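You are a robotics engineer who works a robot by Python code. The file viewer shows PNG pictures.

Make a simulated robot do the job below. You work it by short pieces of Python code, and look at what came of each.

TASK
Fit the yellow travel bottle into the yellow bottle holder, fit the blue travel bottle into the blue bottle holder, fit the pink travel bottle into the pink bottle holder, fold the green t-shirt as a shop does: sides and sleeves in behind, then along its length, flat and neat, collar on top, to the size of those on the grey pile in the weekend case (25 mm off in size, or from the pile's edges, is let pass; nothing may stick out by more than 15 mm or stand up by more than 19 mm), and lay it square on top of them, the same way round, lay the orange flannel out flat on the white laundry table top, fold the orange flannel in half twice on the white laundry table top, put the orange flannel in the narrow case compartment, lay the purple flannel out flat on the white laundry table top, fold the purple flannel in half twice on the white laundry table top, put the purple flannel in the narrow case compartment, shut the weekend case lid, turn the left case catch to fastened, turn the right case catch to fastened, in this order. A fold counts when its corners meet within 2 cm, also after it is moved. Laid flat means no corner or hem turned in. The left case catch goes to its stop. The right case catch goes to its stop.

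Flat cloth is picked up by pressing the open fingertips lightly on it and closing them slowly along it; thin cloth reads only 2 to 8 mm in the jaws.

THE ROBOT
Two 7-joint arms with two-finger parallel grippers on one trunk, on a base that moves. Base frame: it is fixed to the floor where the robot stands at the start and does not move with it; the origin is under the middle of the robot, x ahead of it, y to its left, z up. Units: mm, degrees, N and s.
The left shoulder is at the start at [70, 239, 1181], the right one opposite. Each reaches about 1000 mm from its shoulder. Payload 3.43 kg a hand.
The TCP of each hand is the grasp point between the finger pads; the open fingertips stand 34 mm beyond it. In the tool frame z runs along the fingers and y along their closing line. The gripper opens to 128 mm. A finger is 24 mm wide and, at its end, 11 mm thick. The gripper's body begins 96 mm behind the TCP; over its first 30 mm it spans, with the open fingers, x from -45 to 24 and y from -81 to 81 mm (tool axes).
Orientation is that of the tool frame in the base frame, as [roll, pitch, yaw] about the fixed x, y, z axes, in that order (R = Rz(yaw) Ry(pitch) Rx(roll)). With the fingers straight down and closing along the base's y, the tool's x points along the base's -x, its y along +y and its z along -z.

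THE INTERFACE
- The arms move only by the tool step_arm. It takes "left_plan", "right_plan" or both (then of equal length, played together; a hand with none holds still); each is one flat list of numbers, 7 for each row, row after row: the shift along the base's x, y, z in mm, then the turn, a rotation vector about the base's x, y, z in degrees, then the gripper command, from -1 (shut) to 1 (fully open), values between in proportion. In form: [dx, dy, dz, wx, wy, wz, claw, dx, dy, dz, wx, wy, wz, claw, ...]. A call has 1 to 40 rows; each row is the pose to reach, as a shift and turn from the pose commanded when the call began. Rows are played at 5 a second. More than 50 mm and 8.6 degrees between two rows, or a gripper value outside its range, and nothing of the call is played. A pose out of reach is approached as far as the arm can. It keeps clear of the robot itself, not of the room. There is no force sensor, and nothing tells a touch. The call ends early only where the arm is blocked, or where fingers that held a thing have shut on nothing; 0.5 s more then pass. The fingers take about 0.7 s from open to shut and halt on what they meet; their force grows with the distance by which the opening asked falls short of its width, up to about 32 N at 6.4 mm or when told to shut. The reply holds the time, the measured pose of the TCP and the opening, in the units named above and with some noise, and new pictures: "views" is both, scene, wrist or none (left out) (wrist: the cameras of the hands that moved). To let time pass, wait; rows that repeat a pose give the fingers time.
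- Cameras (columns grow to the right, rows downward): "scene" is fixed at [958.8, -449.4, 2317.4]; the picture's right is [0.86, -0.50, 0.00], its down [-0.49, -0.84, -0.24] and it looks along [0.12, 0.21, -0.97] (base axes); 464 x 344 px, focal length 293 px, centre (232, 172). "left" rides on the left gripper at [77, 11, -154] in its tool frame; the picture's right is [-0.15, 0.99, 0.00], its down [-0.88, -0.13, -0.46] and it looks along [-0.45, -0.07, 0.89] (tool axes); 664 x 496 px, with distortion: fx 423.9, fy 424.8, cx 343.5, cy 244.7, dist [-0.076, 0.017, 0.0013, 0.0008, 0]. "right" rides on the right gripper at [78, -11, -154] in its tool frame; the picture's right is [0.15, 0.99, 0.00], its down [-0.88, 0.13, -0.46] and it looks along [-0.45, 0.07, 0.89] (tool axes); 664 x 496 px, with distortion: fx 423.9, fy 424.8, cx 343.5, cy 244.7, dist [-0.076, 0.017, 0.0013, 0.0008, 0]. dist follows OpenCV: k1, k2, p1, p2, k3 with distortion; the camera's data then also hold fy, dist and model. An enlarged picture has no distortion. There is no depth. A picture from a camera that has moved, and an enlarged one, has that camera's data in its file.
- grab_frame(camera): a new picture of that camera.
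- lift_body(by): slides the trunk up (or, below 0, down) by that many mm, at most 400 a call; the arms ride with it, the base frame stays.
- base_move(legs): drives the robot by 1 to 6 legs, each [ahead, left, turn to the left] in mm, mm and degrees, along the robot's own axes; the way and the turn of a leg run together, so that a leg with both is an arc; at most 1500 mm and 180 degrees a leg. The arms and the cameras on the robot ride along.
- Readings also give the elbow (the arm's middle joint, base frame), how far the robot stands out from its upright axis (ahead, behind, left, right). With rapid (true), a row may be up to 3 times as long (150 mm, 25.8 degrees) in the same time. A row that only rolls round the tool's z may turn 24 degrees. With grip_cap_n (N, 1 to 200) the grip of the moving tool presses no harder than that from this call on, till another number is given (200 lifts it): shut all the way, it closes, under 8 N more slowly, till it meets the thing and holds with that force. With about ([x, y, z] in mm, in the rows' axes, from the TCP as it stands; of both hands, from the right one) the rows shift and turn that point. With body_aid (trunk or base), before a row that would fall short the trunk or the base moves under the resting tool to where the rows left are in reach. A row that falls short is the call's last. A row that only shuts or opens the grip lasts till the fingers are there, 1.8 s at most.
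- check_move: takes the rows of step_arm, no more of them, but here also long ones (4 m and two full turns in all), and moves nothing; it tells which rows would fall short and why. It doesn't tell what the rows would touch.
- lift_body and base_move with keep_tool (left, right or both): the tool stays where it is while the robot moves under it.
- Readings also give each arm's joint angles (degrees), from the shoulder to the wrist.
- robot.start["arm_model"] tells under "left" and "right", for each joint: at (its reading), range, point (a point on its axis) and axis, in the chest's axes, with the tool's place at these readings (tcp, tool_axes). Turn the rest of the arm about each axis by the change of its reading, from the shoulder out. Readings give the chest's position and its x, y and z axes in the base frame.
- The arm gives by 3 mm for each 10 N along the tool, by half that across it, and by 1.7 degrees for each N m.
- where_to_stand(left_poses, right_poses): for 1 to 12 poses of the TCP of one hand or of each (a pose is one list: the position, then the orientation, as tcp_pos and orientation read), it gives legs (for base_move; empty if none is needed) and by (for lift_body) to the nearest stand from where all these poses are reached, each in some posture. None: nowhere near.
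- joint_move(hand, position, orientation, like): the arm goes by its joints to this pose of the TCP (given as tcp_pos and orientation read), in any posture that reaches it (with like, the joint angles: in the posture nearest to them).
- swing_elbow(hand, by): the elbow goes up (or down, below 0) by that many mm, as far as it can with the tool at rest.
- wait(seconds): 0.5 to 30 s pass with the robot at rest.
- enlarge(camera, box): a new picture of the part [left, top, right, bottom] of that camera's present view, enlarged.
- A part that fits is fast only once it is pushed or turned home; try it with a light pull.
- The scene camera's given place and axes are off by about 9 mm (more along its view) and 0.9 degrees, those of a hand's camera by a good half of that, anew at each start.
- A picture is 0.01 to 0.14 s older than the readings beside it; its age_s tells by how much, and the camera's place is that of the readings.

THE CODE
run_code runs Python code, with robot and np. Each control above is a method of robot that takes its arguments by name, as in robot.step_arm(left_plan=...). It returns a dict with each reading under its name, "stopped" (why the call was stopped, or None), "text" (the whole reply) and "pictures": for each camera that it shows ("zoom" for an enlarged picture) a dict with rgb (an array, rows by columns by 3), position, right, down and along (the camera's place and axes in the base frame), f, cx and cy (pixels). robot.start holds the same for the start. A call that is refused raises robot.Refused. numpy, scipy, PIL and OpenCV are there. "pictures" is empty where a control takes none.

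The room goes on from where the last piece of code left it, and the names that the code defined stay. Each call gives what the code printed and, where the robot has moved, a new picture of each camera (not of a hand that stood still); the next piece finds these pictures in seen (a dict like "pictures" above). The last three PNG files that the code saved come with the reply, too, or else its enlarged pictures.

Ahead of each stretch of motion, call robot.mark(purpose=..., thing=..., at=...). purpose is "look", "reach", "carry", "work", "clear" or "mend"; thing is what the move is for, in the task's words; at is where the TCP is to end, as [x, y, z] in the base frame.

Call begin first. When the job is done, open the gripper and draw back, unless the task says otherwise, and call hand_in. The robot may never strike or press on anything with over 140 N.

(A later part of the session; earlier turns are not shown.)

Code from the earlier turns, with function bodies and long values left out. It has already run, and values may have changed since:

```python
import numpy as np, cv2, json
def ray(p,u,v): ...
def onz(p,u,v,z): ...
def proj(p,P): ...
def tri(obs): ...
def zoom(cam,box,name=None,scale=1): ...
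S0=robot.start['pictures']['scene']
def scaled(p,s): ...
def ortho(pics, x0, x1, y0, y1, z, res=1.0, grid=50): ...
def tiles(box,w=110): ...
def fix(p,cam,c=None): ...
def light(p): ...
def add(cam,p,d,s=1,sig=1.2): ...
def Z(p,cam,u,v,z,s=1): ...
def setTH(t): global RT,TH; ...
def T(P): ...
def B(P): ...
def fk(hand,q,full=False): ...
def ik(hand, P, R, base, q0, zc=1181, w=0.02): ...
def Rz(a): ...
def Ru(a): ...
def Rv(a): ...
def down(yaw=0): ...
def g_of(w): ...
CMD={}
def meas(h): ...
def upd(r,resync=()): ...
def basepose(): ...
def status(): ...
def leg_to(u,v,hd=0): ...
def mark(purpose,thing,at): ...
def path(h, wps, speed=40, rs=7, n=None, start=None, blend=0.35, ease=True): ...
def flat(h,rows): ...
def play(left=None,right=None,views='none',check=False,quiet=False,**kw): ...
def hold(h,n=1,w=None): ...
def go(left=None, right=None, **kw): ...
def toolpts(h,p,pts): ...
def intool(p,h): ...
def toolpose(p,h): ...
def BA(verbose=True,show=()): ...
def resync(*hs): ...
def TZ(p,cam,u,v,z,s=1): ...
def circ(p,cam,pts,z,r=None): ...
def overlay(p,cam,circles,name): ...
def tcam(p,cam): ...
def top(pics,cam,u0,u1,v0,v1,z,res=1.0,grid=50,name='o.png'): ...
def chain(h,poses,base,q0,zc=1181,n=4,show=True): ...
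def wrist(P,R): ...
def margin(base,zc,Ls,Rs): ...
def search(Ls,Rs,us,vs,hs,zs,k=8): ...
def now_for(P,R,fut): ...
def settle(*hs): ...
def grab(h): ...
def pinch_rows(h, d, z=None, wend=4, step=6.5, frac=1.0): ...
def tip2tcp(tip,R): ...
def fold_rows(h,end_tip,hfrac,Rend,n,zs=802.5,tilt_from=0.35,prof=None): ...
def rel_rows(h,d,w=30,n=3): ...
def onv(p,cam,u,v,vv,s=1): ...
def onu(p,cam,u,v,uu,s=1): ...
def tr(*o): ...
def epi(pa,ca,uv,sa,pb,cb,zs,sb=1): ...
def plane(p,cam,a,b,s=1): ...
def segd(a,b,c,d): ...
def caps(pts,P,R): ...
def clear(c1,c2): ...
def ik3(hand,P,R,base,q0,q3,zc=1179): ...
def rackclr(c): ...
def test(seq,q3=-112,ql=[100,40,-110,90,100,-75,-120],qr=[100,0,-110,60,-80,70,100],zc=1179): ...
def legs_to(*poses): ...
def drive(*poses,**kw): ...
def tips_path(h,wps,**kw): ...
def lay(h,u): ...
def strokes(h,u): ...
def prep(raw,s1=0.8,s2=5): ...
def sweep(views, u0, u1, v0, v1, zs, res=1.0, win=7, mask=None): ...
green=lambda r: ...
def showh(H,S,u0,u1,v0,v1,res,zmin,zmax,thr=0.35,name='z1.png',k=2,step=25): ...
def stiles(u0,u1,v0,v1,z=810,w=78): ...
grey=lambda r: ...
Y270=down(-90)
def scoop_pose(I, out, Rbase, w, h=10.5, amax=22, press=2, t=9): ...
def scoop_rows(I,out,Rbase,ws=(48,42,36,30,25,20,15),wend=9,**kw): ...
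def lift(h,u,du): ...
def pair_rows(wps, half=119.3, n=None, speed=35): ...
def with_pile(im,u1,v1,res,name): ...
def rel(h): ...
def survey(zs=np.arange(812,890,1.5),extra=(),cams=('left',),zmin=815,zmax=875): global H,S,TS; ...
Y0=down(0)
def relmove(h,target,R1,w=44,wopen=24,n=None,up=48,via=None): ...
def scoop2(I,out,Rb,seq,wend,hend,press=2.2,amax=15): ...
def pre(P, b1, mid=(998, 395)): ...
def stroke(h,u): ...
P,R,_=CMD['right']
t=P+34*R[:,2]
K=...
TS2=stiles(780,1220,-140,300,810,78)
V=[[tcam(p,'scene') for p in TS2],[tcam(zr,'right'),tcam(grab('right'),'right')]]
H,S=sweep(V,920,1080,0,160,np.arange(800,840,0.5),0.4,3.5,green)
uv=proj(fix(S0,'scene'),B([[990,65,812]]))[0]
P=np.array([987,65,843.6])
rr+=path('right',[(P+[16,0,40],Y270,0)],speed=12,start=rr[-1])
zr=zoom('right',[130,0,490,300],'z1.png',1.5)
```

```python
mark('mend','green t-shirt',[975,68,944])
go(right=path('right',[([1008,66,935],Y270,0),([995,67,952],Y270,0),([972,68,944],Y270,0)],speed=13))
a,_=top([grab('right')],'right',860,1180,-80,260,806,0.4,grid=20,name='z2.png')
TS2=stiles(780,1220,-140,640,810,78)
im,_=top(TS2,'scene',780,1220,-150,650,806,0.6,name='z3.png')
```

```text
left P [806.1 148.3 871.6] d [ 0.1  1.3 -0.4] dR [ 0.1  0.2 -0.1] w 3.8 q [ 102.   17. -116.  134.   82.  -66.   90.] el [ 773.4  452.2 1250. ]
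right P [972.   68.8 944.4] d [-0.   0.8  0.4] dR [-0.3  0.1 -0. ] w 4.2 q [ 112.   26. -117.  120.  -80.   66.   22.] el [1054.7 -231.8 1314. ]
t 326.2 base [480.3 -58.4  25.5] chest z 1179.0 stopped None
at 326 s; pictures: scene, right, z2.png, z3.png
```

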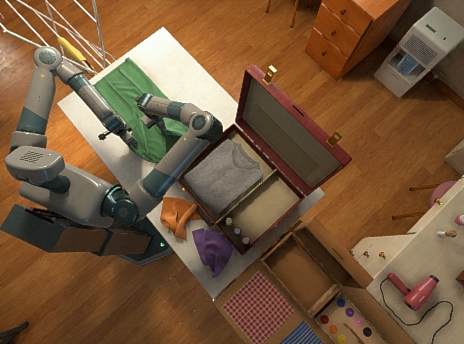

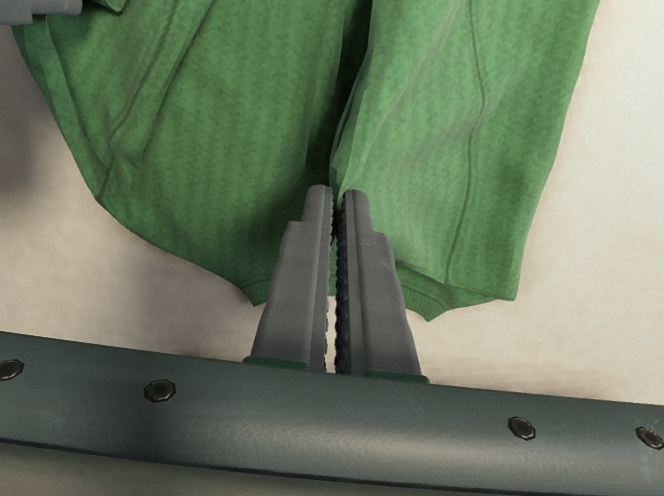

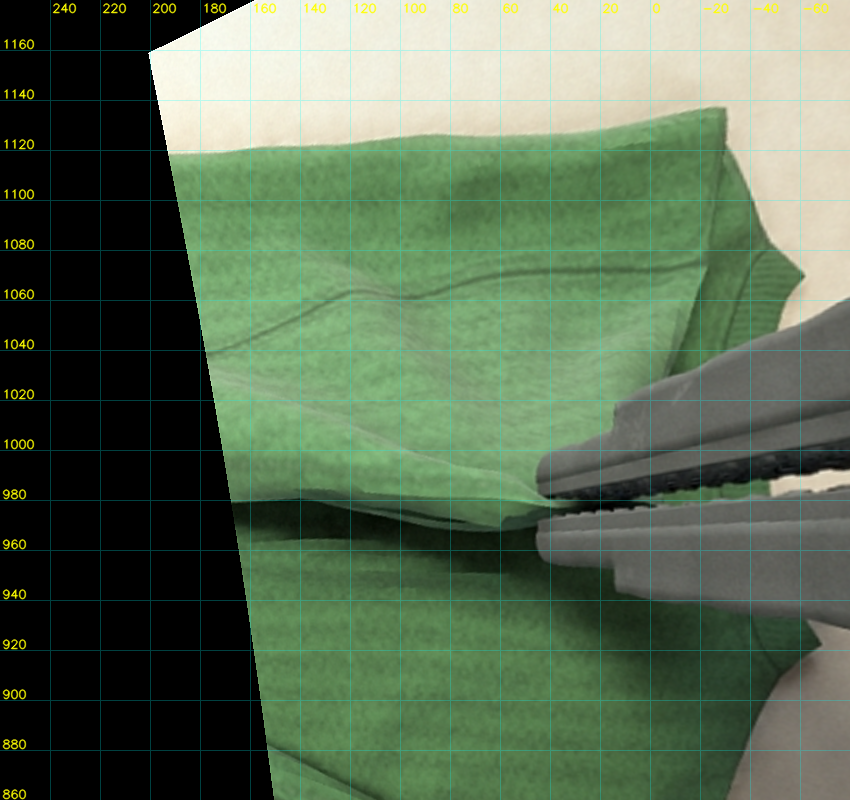

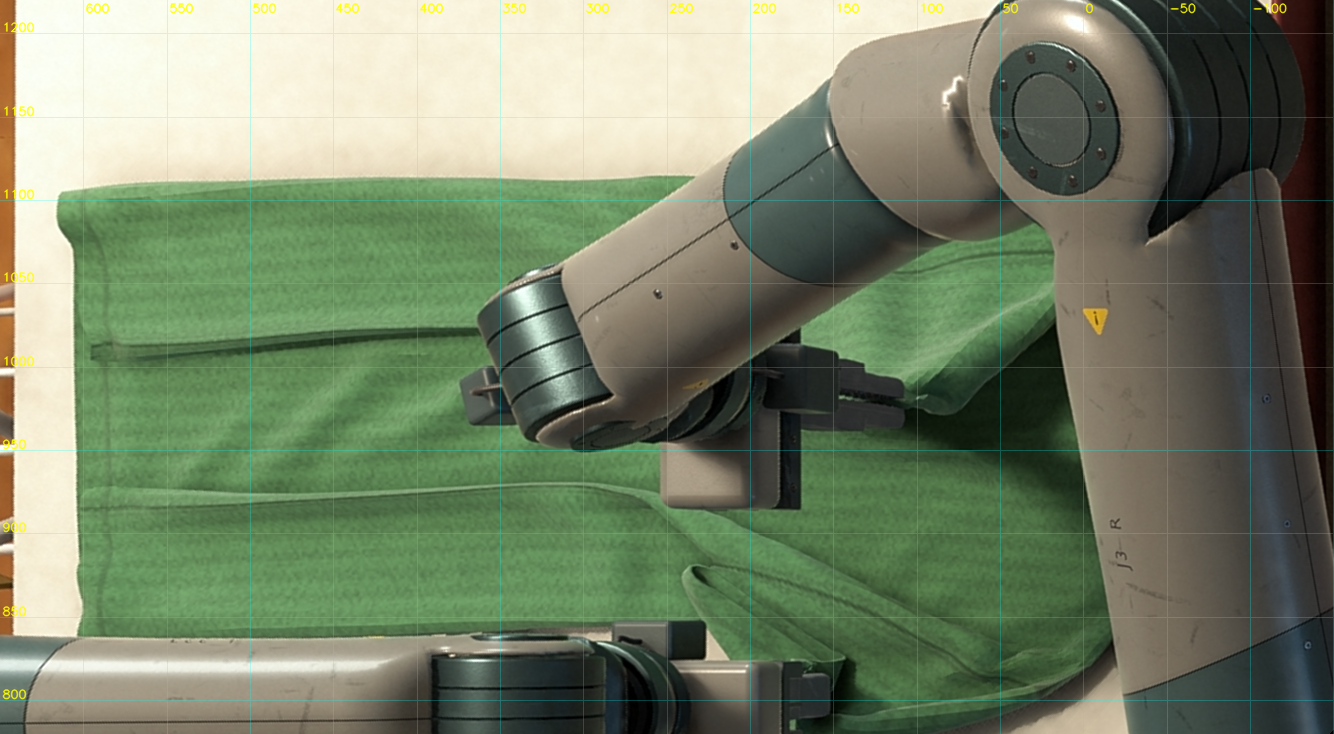

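```python
R20=Rv(22)@Y270
mark('mend','green t-shirt',tip2tcp([940,69,820],R20))
rr=tips_path('right',[([953,68,870],Rv(13)@Y270,0),([941,69,821],R20,0)],speed=15)
rl=path('left',[([797,150,870],Y0,0)],n=5)
go(left=rl,right=rr)
a,_=top([grab('right')],'right',860,1180,-80,260,806,0.4,grid=20,name='z2.png')
```

```text
left P [796.7 151.4 869.6] d [-0.3  1.4 -0.4] dR [ 0.2  0.1 -0.1] w 3.8 q [ 101.   17. -116.  135.   81.  -66.   92.] el [ 771.   455.7 1248. ]
right P [953.6  69.  852.6] d [-0.1 -0.   0.1] dR [0.2 0.1 0.1] w 4.2 q [  96.   29. -116.  108.  -68.   64.    3.] el [1075.3 -241.6 1207. ]
t 328.6 base [480.3 -58.4  25.5] chest z 1179.6 stopped None
at 329 s; pictures: scene, right, left, z2.png
```

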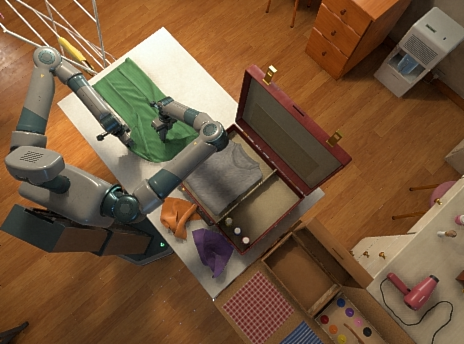

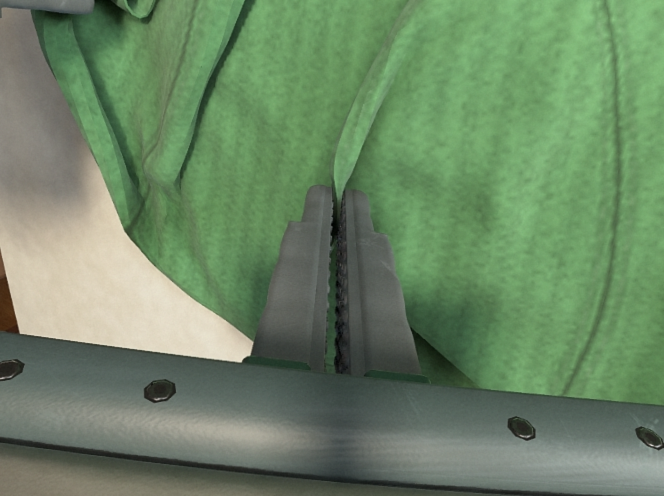

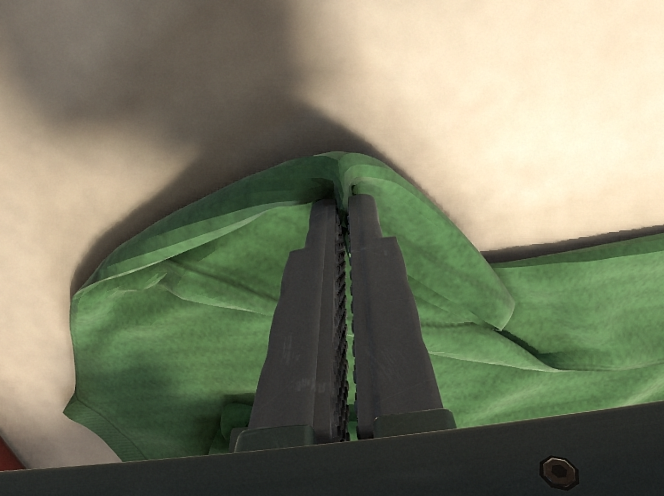

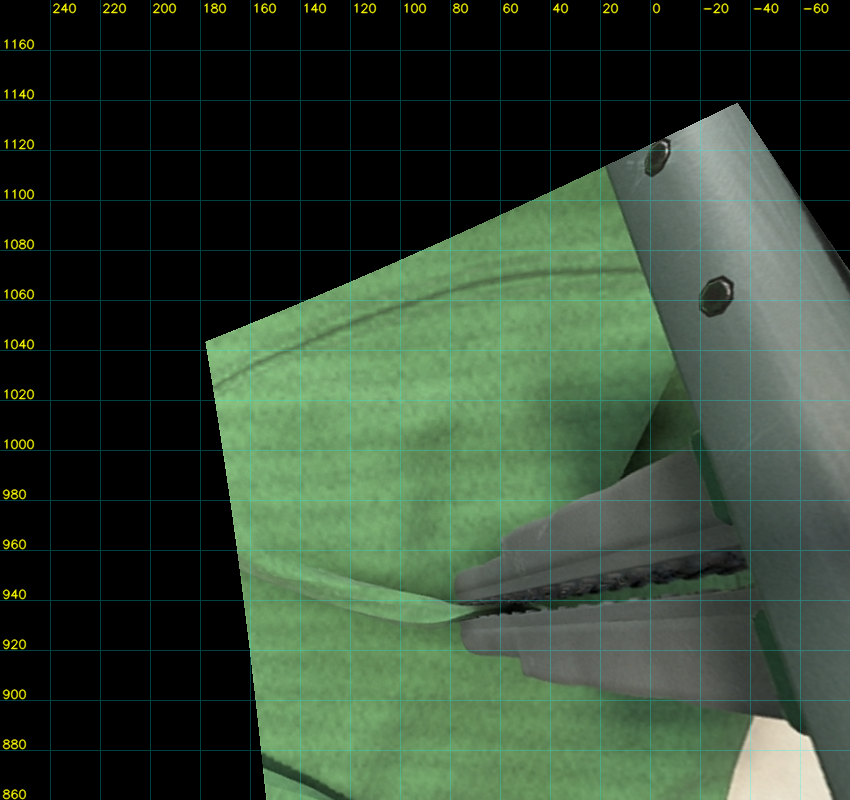

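```python
P,R,_=CMD['right']
mark('clear','green t-shirt',[1060,70,925])
rr=[(P+[-2,0,-2],R,22.),(P+[-3,0,-2],R,22.)]
rr+=path('right',[(P+[8,0,30],R,22),([1040,72,920],Y270,30)],speed=[16,32],start=rr[-1])
go(right=rr)
zr=zoom('right',[30,0,490,345],'z1.png',1.5)
a,_=top([grab('right')],'right',860,1180,-80,260,806,0.4,grid=20,name='z2.png')
```

```text
left P [796.8 151.5 869.6] d [-0.2  1.5 -0.4] dR [ 0.1  0.1 -0.1] w 3.8 q [ 101.   17. -116.  135.   81.  -66.   92.] el [ 771.   455.7 1248. ]
right P [1040.2   72.1  920.2] d [0.2 0.1 0.2] dR [ 0. -0. -0.] w 29.3 q [ 108.   28. -119.  110.  -81.   66.   11.] el [1062.1 -241.3 1288. ]
t 331.1 base [480.3 -58.4  25.5] chest z 1179.9 stopped None
at 331 s; pictures: scene, right, z1.png, z2.png
```

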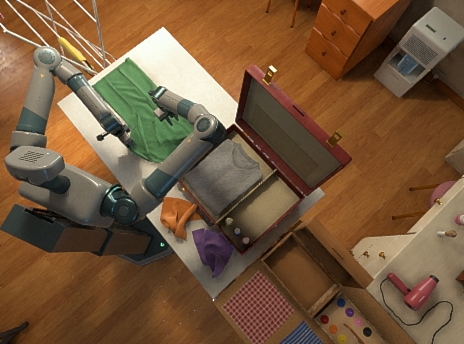

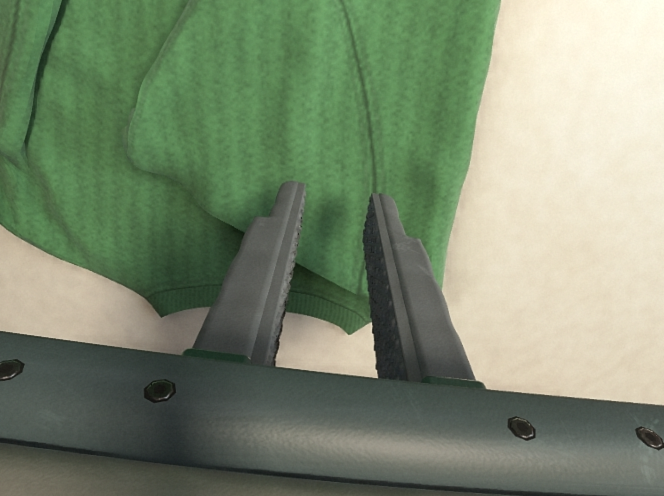

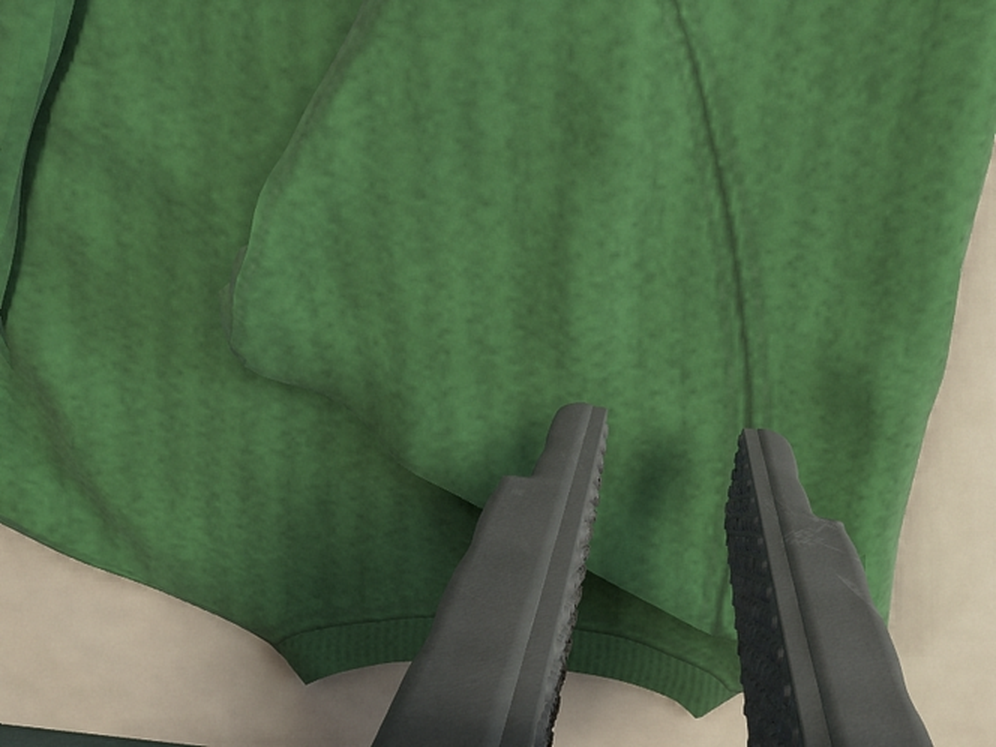

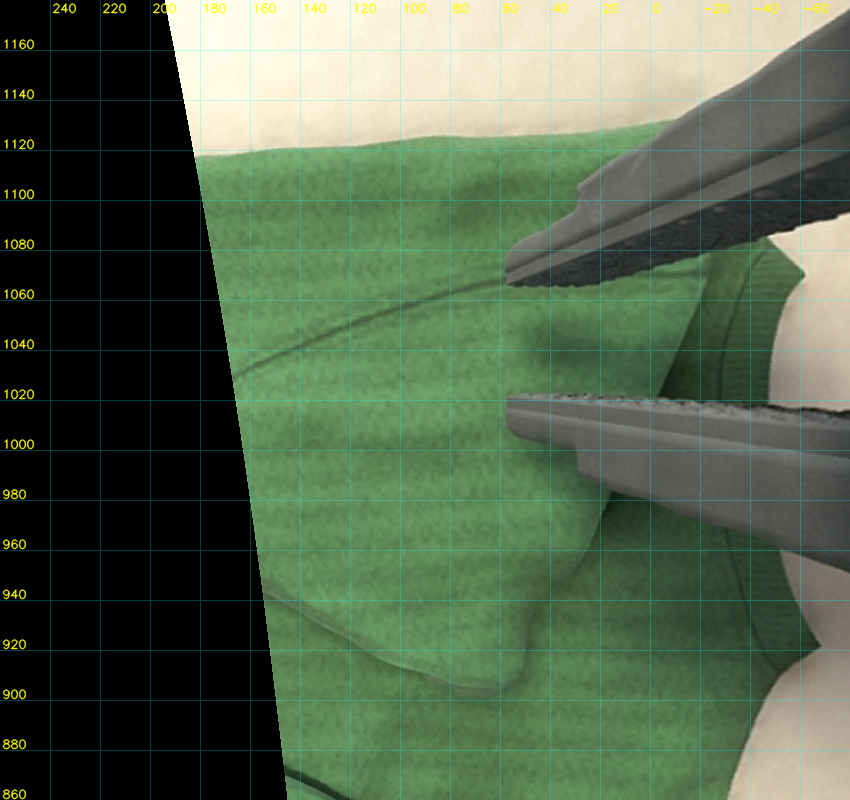

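```python
mark('mend','green t-shirt',[1012,70,948])
rr=path('right',[([1225,80,925],Y270,30)],n=8)
rl=tips_path('left',[([820,138,895],Y0,0),([895,103,950],Y0,0),([965,78,945],Y0,0),([1012,69,914],Y0,0)],speed=20)
go(left=rl,right=rr)
a,_=top([grab('left')],'left',780,1100,-80,300,806,0.4,grid=20,name='z2.png')
TS2=stiles(780,1220,-140,640,810,78)
im,_=top(TS2,'scene',780,1220,-150,650,806,0.6,name='z3.png')
```

```text
left P [1012.3   70.3  947.2] d [ 0.3  1.3 -0.8] dR [ 0.2  0.3 -0.1] w 3.8 q [ 104.    0. -106.   93.  103.  -74.   63.] el [ 831.2  343.4 1274. ]
right P [1225.6   79.8  924.8] d [ 0.6 -0.2 -0.2] dR [-0.   0.1  0.1] w 29.3 q [ 102.   25. -116.   72.  -73.   74.  -22.] el [1069.4 -212.1 1250. ]
t 334.8 base [480.3 -58.4  25.5] chest z 1180.5 stopped None
at 335 s; pictures: scene, right, left, z2.png, z3.png
```

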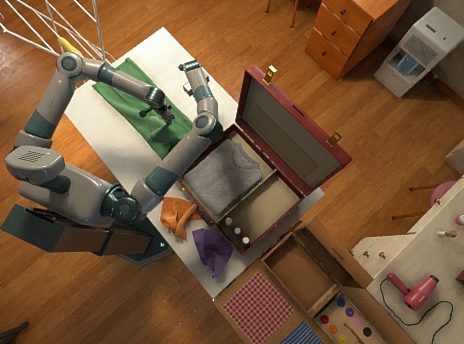

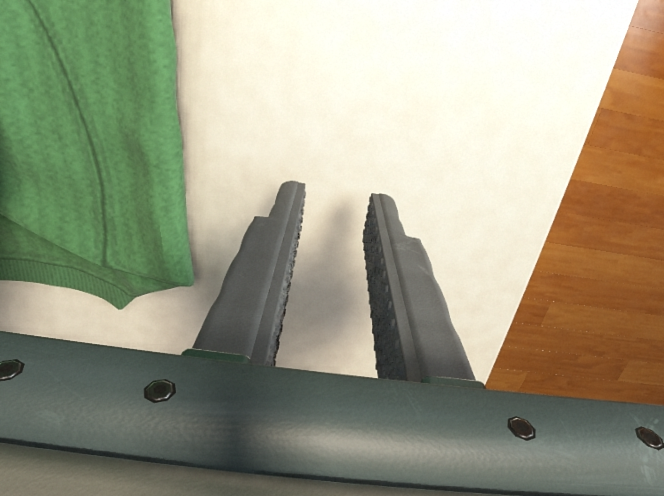

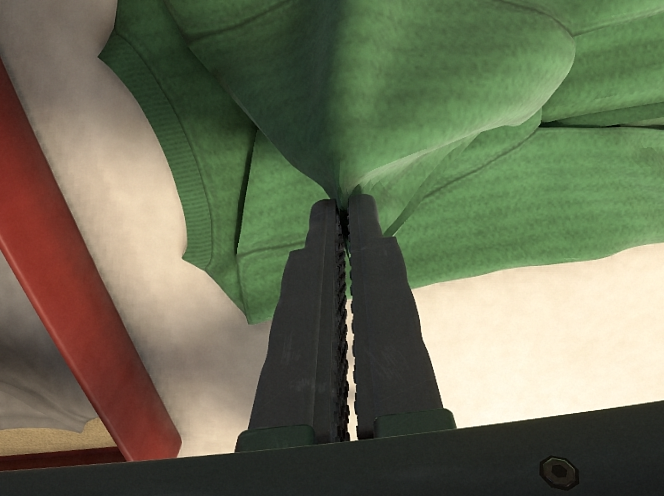

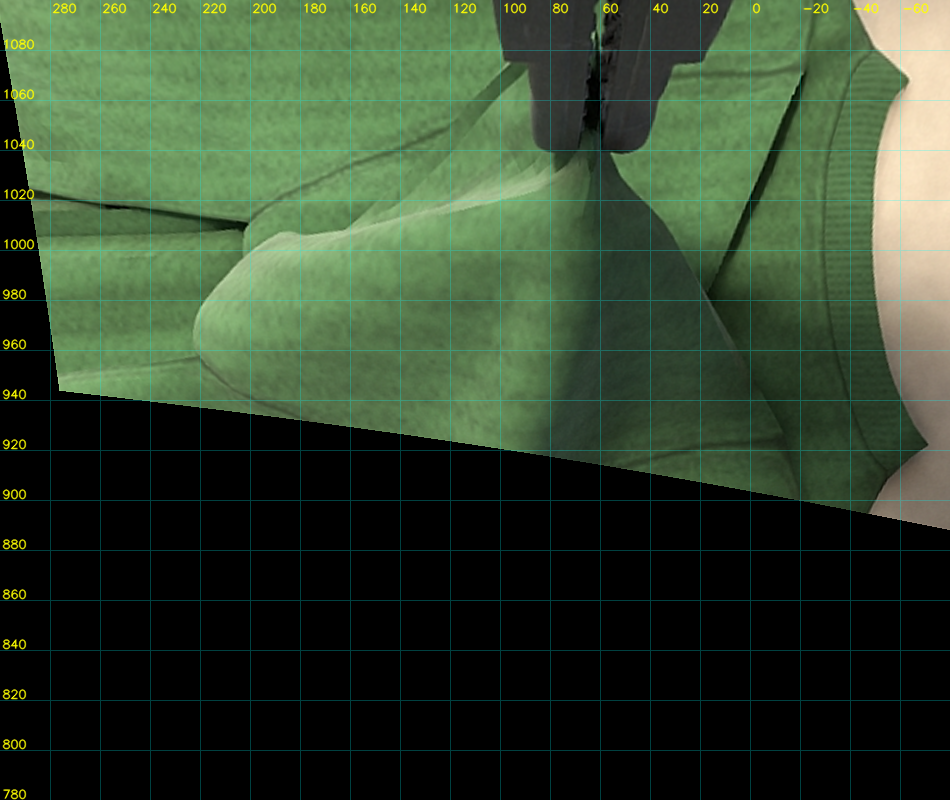

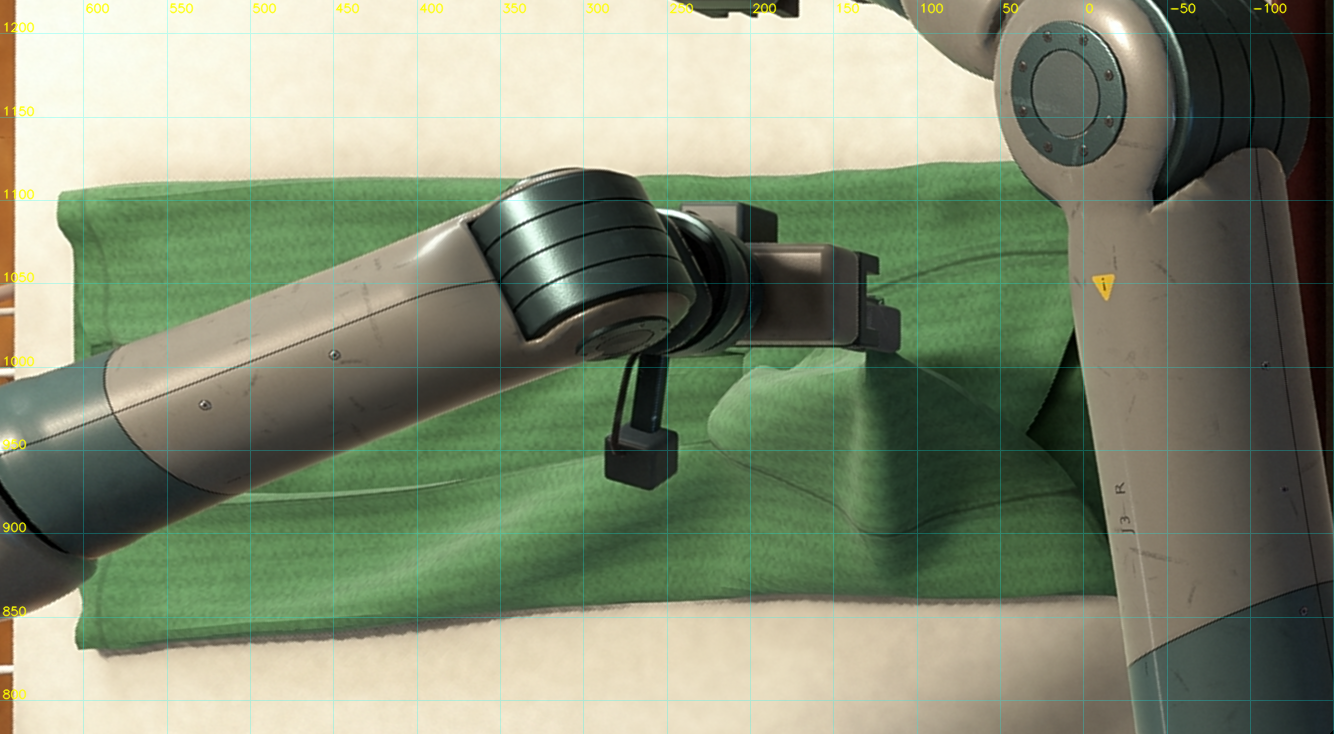

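```python
mark('mend','green t-shirt',[1046,64,856])
go(left=tips_path('left',[([1036,65,872],Y0,0),([1046,64,823],Y0,0)],speed=15))
a,_=top([grab('left')],'left',780,1160,-80,300,808,0.4,grid=20,name='z2.png')
TS2=stiles(780,1220,-140,640,810,78)
im,_=top(TS2,'scene',780,1220,-150,650,806,0.6,name='z3.png')
```

```text
left P [1046.4   64.8  856.4] d [ 0.4  0.8 -0.6] dR [ 0.2  0.3 -0.1] w 3.8 q [  95.   -4. -111.   83.   98.  -70.   59.] el [ 850.   317.7 1207. ]
right P [1225.6   79.8  924.8] d [ 0.6 -0.2 -0.2] dR [-0.   0.1  0.1] w 29.3 q [ 102.   25. -116.   72.  -73.   74.  -22.] el [1069.4 -212.1 1250. ]
t 337.5 base [480.3 -58.4  25.5] chest z 1180.7 stopped None
at 338 s; pictures: scene, left, z2.png, z3.png
```

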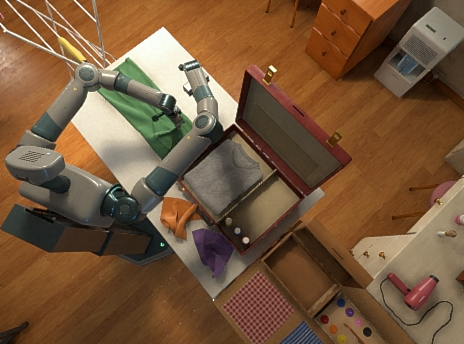

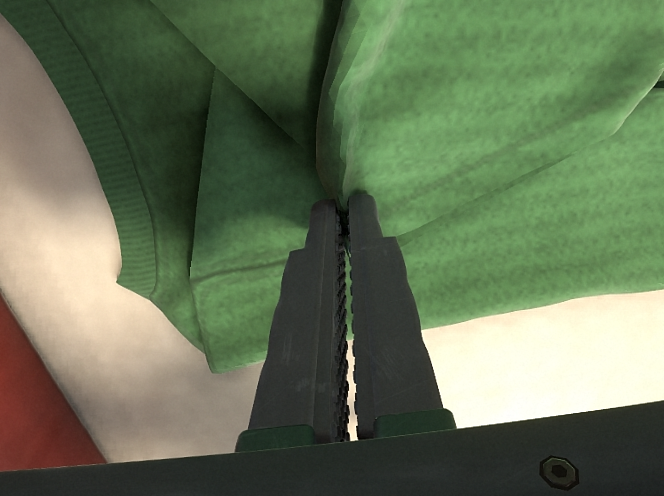

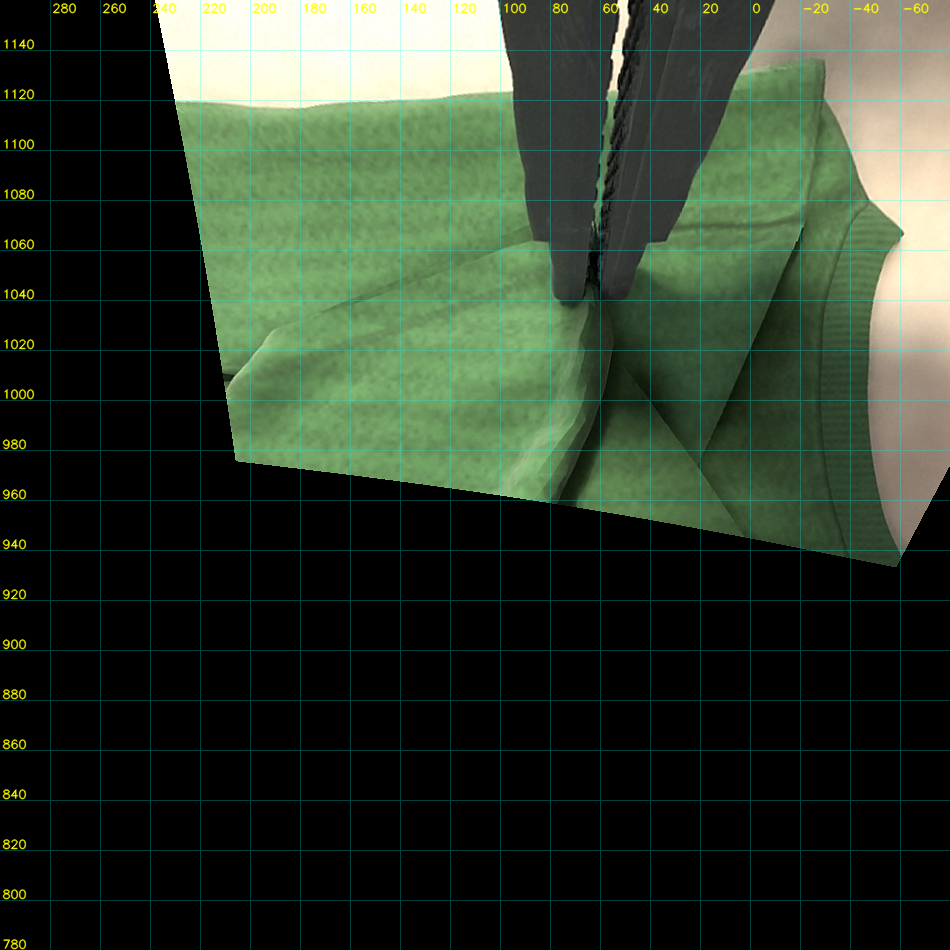

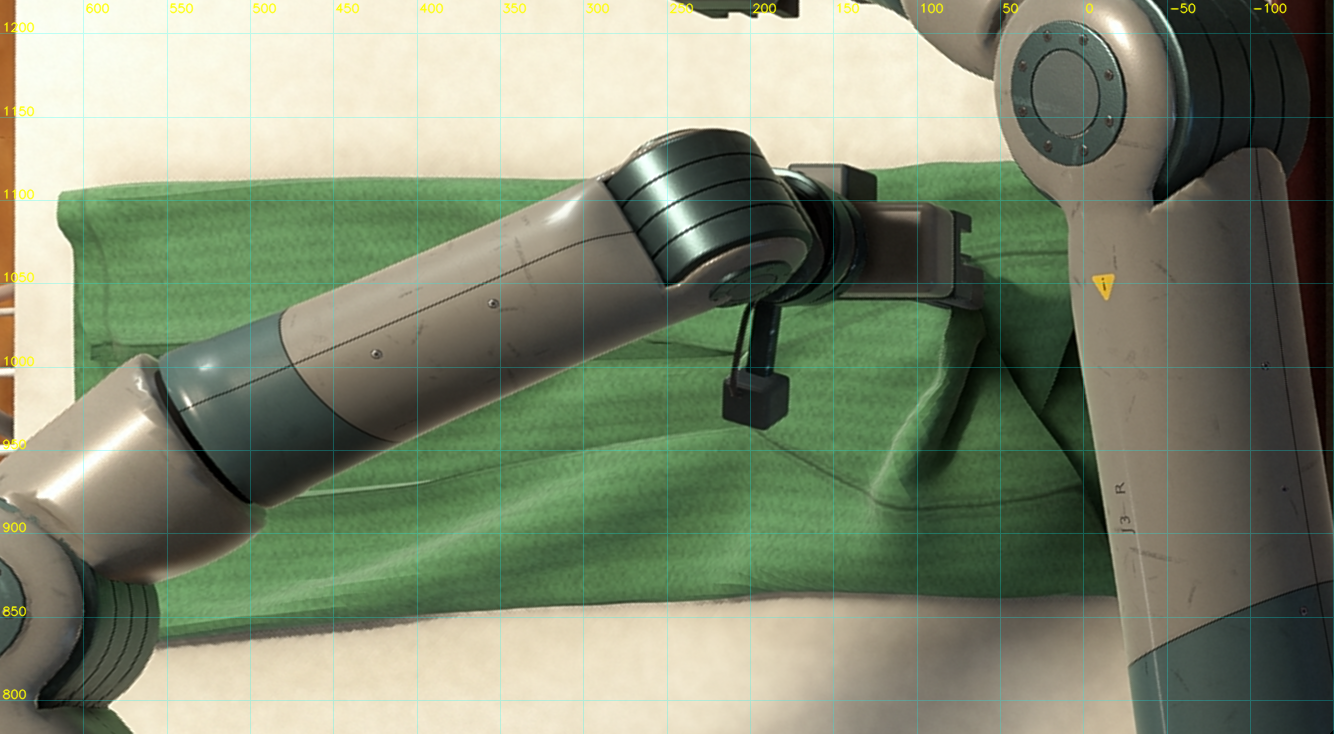

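```python
mark('clear','green t-shirt',[1000,60,930])
K=[(1046,63,818,0,0),(1046,61,815,0,20),(1046,56,814,-2,20),(1046,46,814,-4,20),(1046,34,814,-6,18),(1046,22,815,-8,16),(1046,14,819,-8,16),(1044,14,838,-8,16),(1032,34,868,-4,22),(1012,62,890,-1,28),(1000,76,896,0,30)]
rl=[(tip2tcp([u,v,z],Ru(a)@Y0),Ru(a)@Y0,float(w)) for u,v,z,a,w in K]
go(left=rl)
a,_=top([grab('left')],'left',880,1160,-80,300,810,0.4,grid=20,name='z2.png')
TS2=stiles(780,1220,-140,640,810,78)
im,_=top(TS2,'scene',780,1220,-150,650,806,0.6,name='z3.png')
```

```text
left P [1000.5   76.7  929.3] d [ 0.5  0.7 -0.7] dR [0.2 0.2 0.1] w 31.0 q [ 103.    2. -108.   96.  102.  -72.   65.] el [ 829.7  351.8 1267. ]
right P [1225.5   79.6  924.8] d [ 0.5 -0.4 -0.2] dR [ 0.   0.1 -0. ] w 29.3 q [ 102.   25. -116.   72.  -73.   74.  -22.] el [1069.4 -212.1 1249. ]
t 340.6 base [480.3 -58.4  25.5] chest z 1180.0 stopped None
at 341 s; pictures: scene, left, z2.png, z3.png
```

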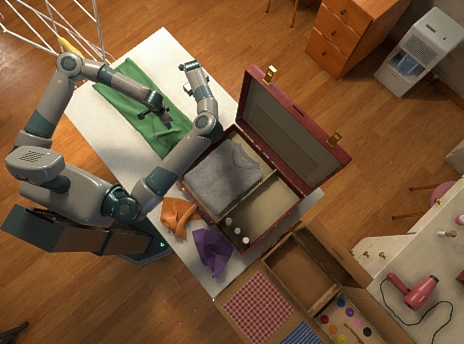

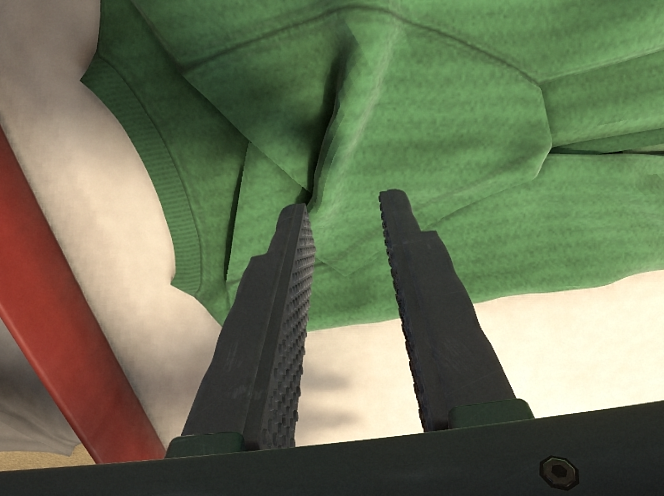

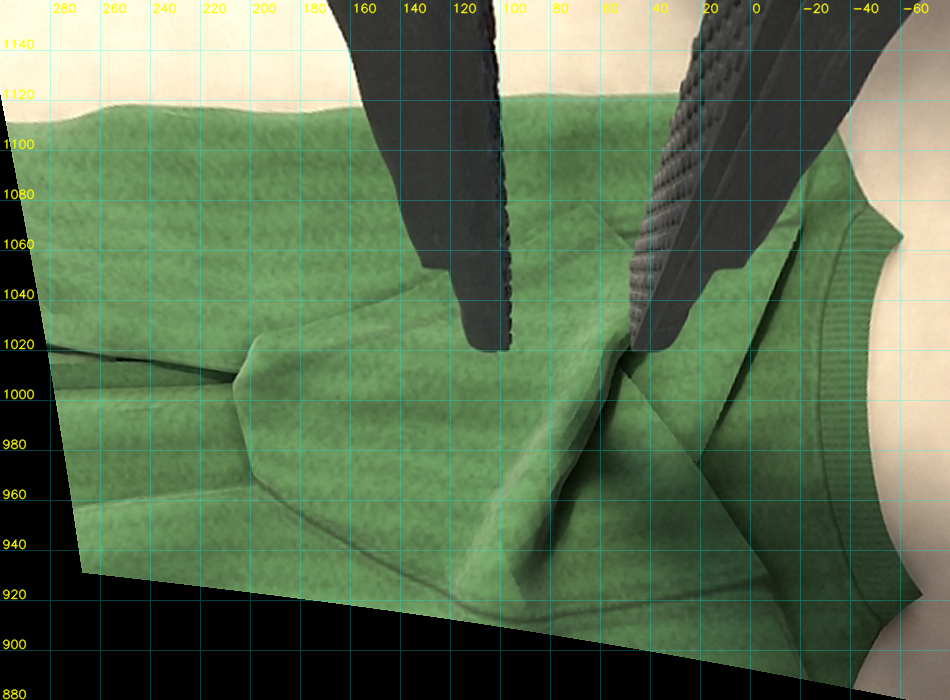

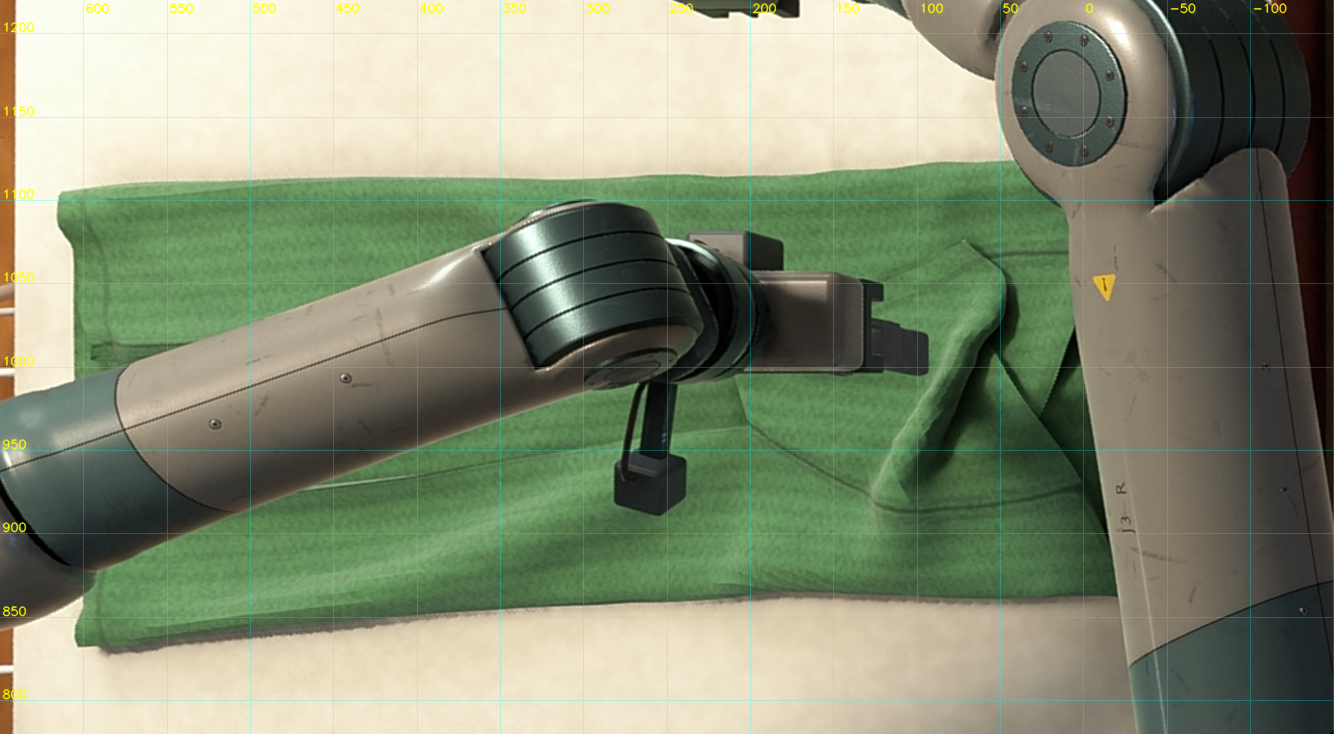

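```python
pl=grab('left'); zl=zoom('left',[150,0,450,300],'z2.png',1.4)
V=[[tcam(p,'scene') for p in TS2],[tcam(zl,'left'),tcam(pl,'left')]]
H,S=sweep(V,880,1140,-40,260,np.arange(800,850,0.75),0.6,4.5,green)
showh(H,S,880,1140,-40,260,0.6,800,840,name='z1.png',k=2,step=15)
```

```text
at 341 s; pictures: z2.png, z1.png
```

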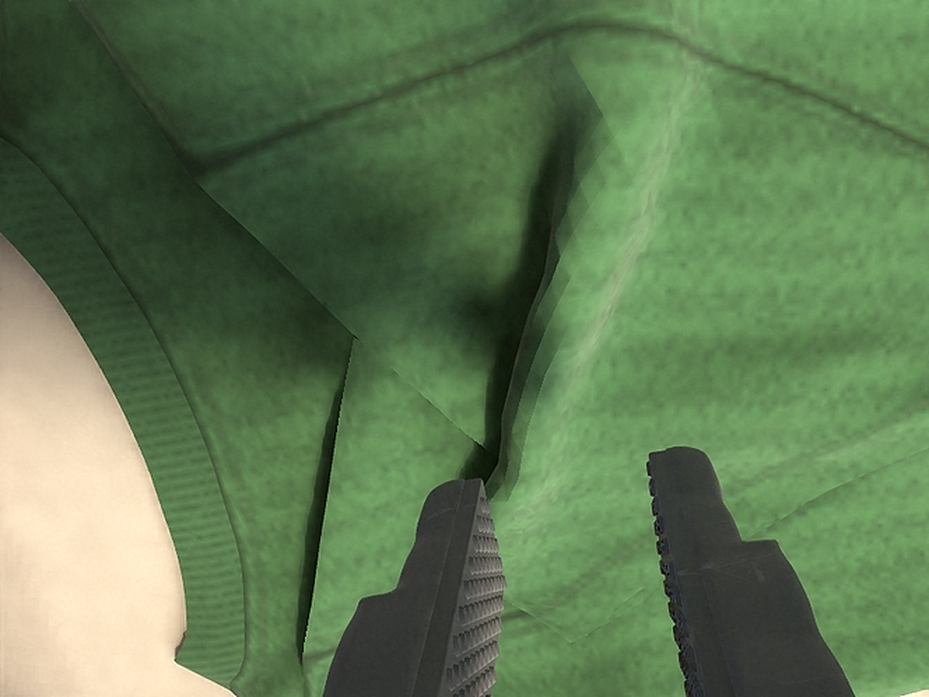

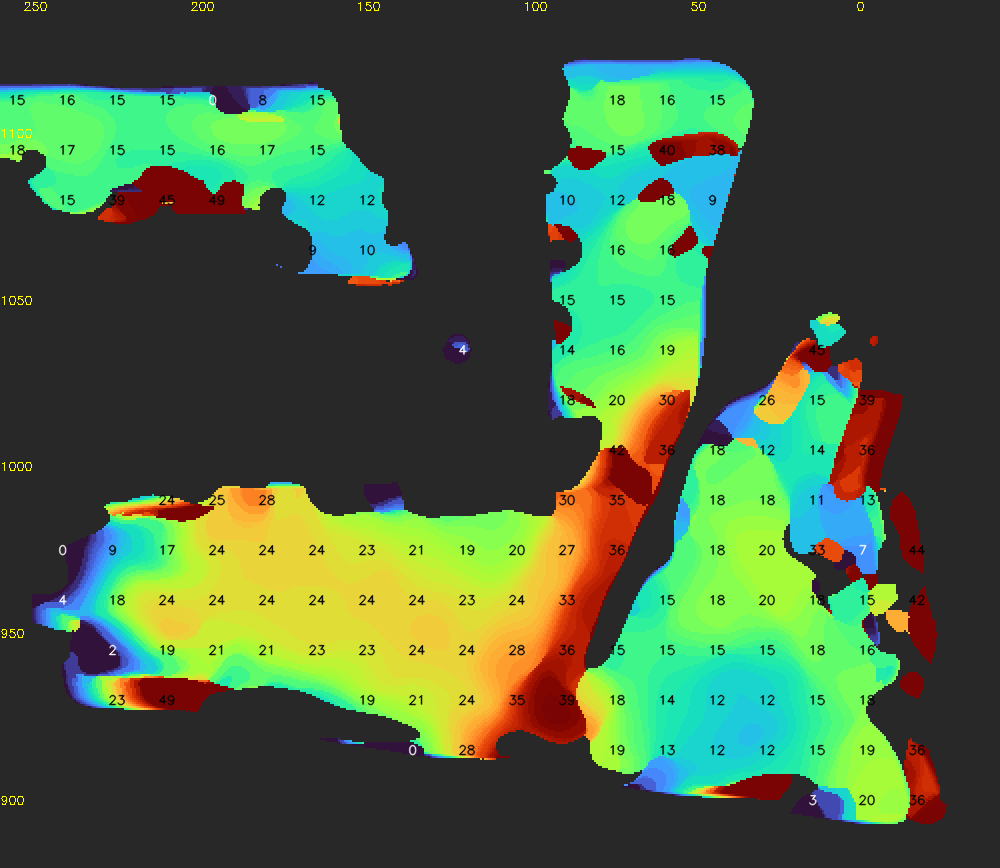

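```python
P0=np.array([985,75,839.3])
mark('work','green t-shirt',P0)
rl=path('left',[(P0+[0,0,38],Y0,38),(P0,Y0,38)],speed=[22,13])
rl+=[(P0-[0,(w-38)/2,0],Y0,float(w)) for w in (44,51,58,64,64)]
P1=rl[-1][0]
rl+=[(P1+[0,0,7],Y0,64.),(P1+[0,4,28],Y0,60.),(P1+[-6,20,58],Y0,44.),(P1+[-12,36,78],Y0,30.),(P1+[-15,44,84],Y0,24.)]
go(left=rl)
pl=grab('left'); zl=zoom('left',[130,20,490,320],'z2.png',1.4)
TS2=stiles(780,1220,-140,640,810,78)
im,_=top(TS2,'scene',780,1220,-150,650,806,0.6,name='z3.png')
V=[[tcam(p,'scene') for p in TS2],[tcam(zl,'left'),tcam(pl,'left')]]
H,S=sweep(V,850,1140,-40,260,np.arange(800,850,0.75),0.6,4.5,green)
showh(H,S,850,1140,-40,260,0.6,800,840,name='z1.png',k=2,step=15)
```

```text
left P [970.2 107.4 922.5] d [ 0.2  1.4 -0.8] dR [ 0.2 -0.1 -0. ] w 24.3 q [ 103.    7. -109.  103.   99.  -70.   68.] el [ 811.7  387.5 1269. ]
right P [1225.5   79.9  924.9] d [ 0.5 -0.1 -0.1] dR [ 0.   0.1 -0. ] w 29.3 q [ 102.   25. -116.   72.  -73.   74.  -22.] el [1069.4 -212.1 1249. ]
t 344.5 base [480.3 -58.4  25.5] chest z 1179.9 stopped None
at 344 s; pictures: scene, left, z2.png, z3.png, z1.png
```

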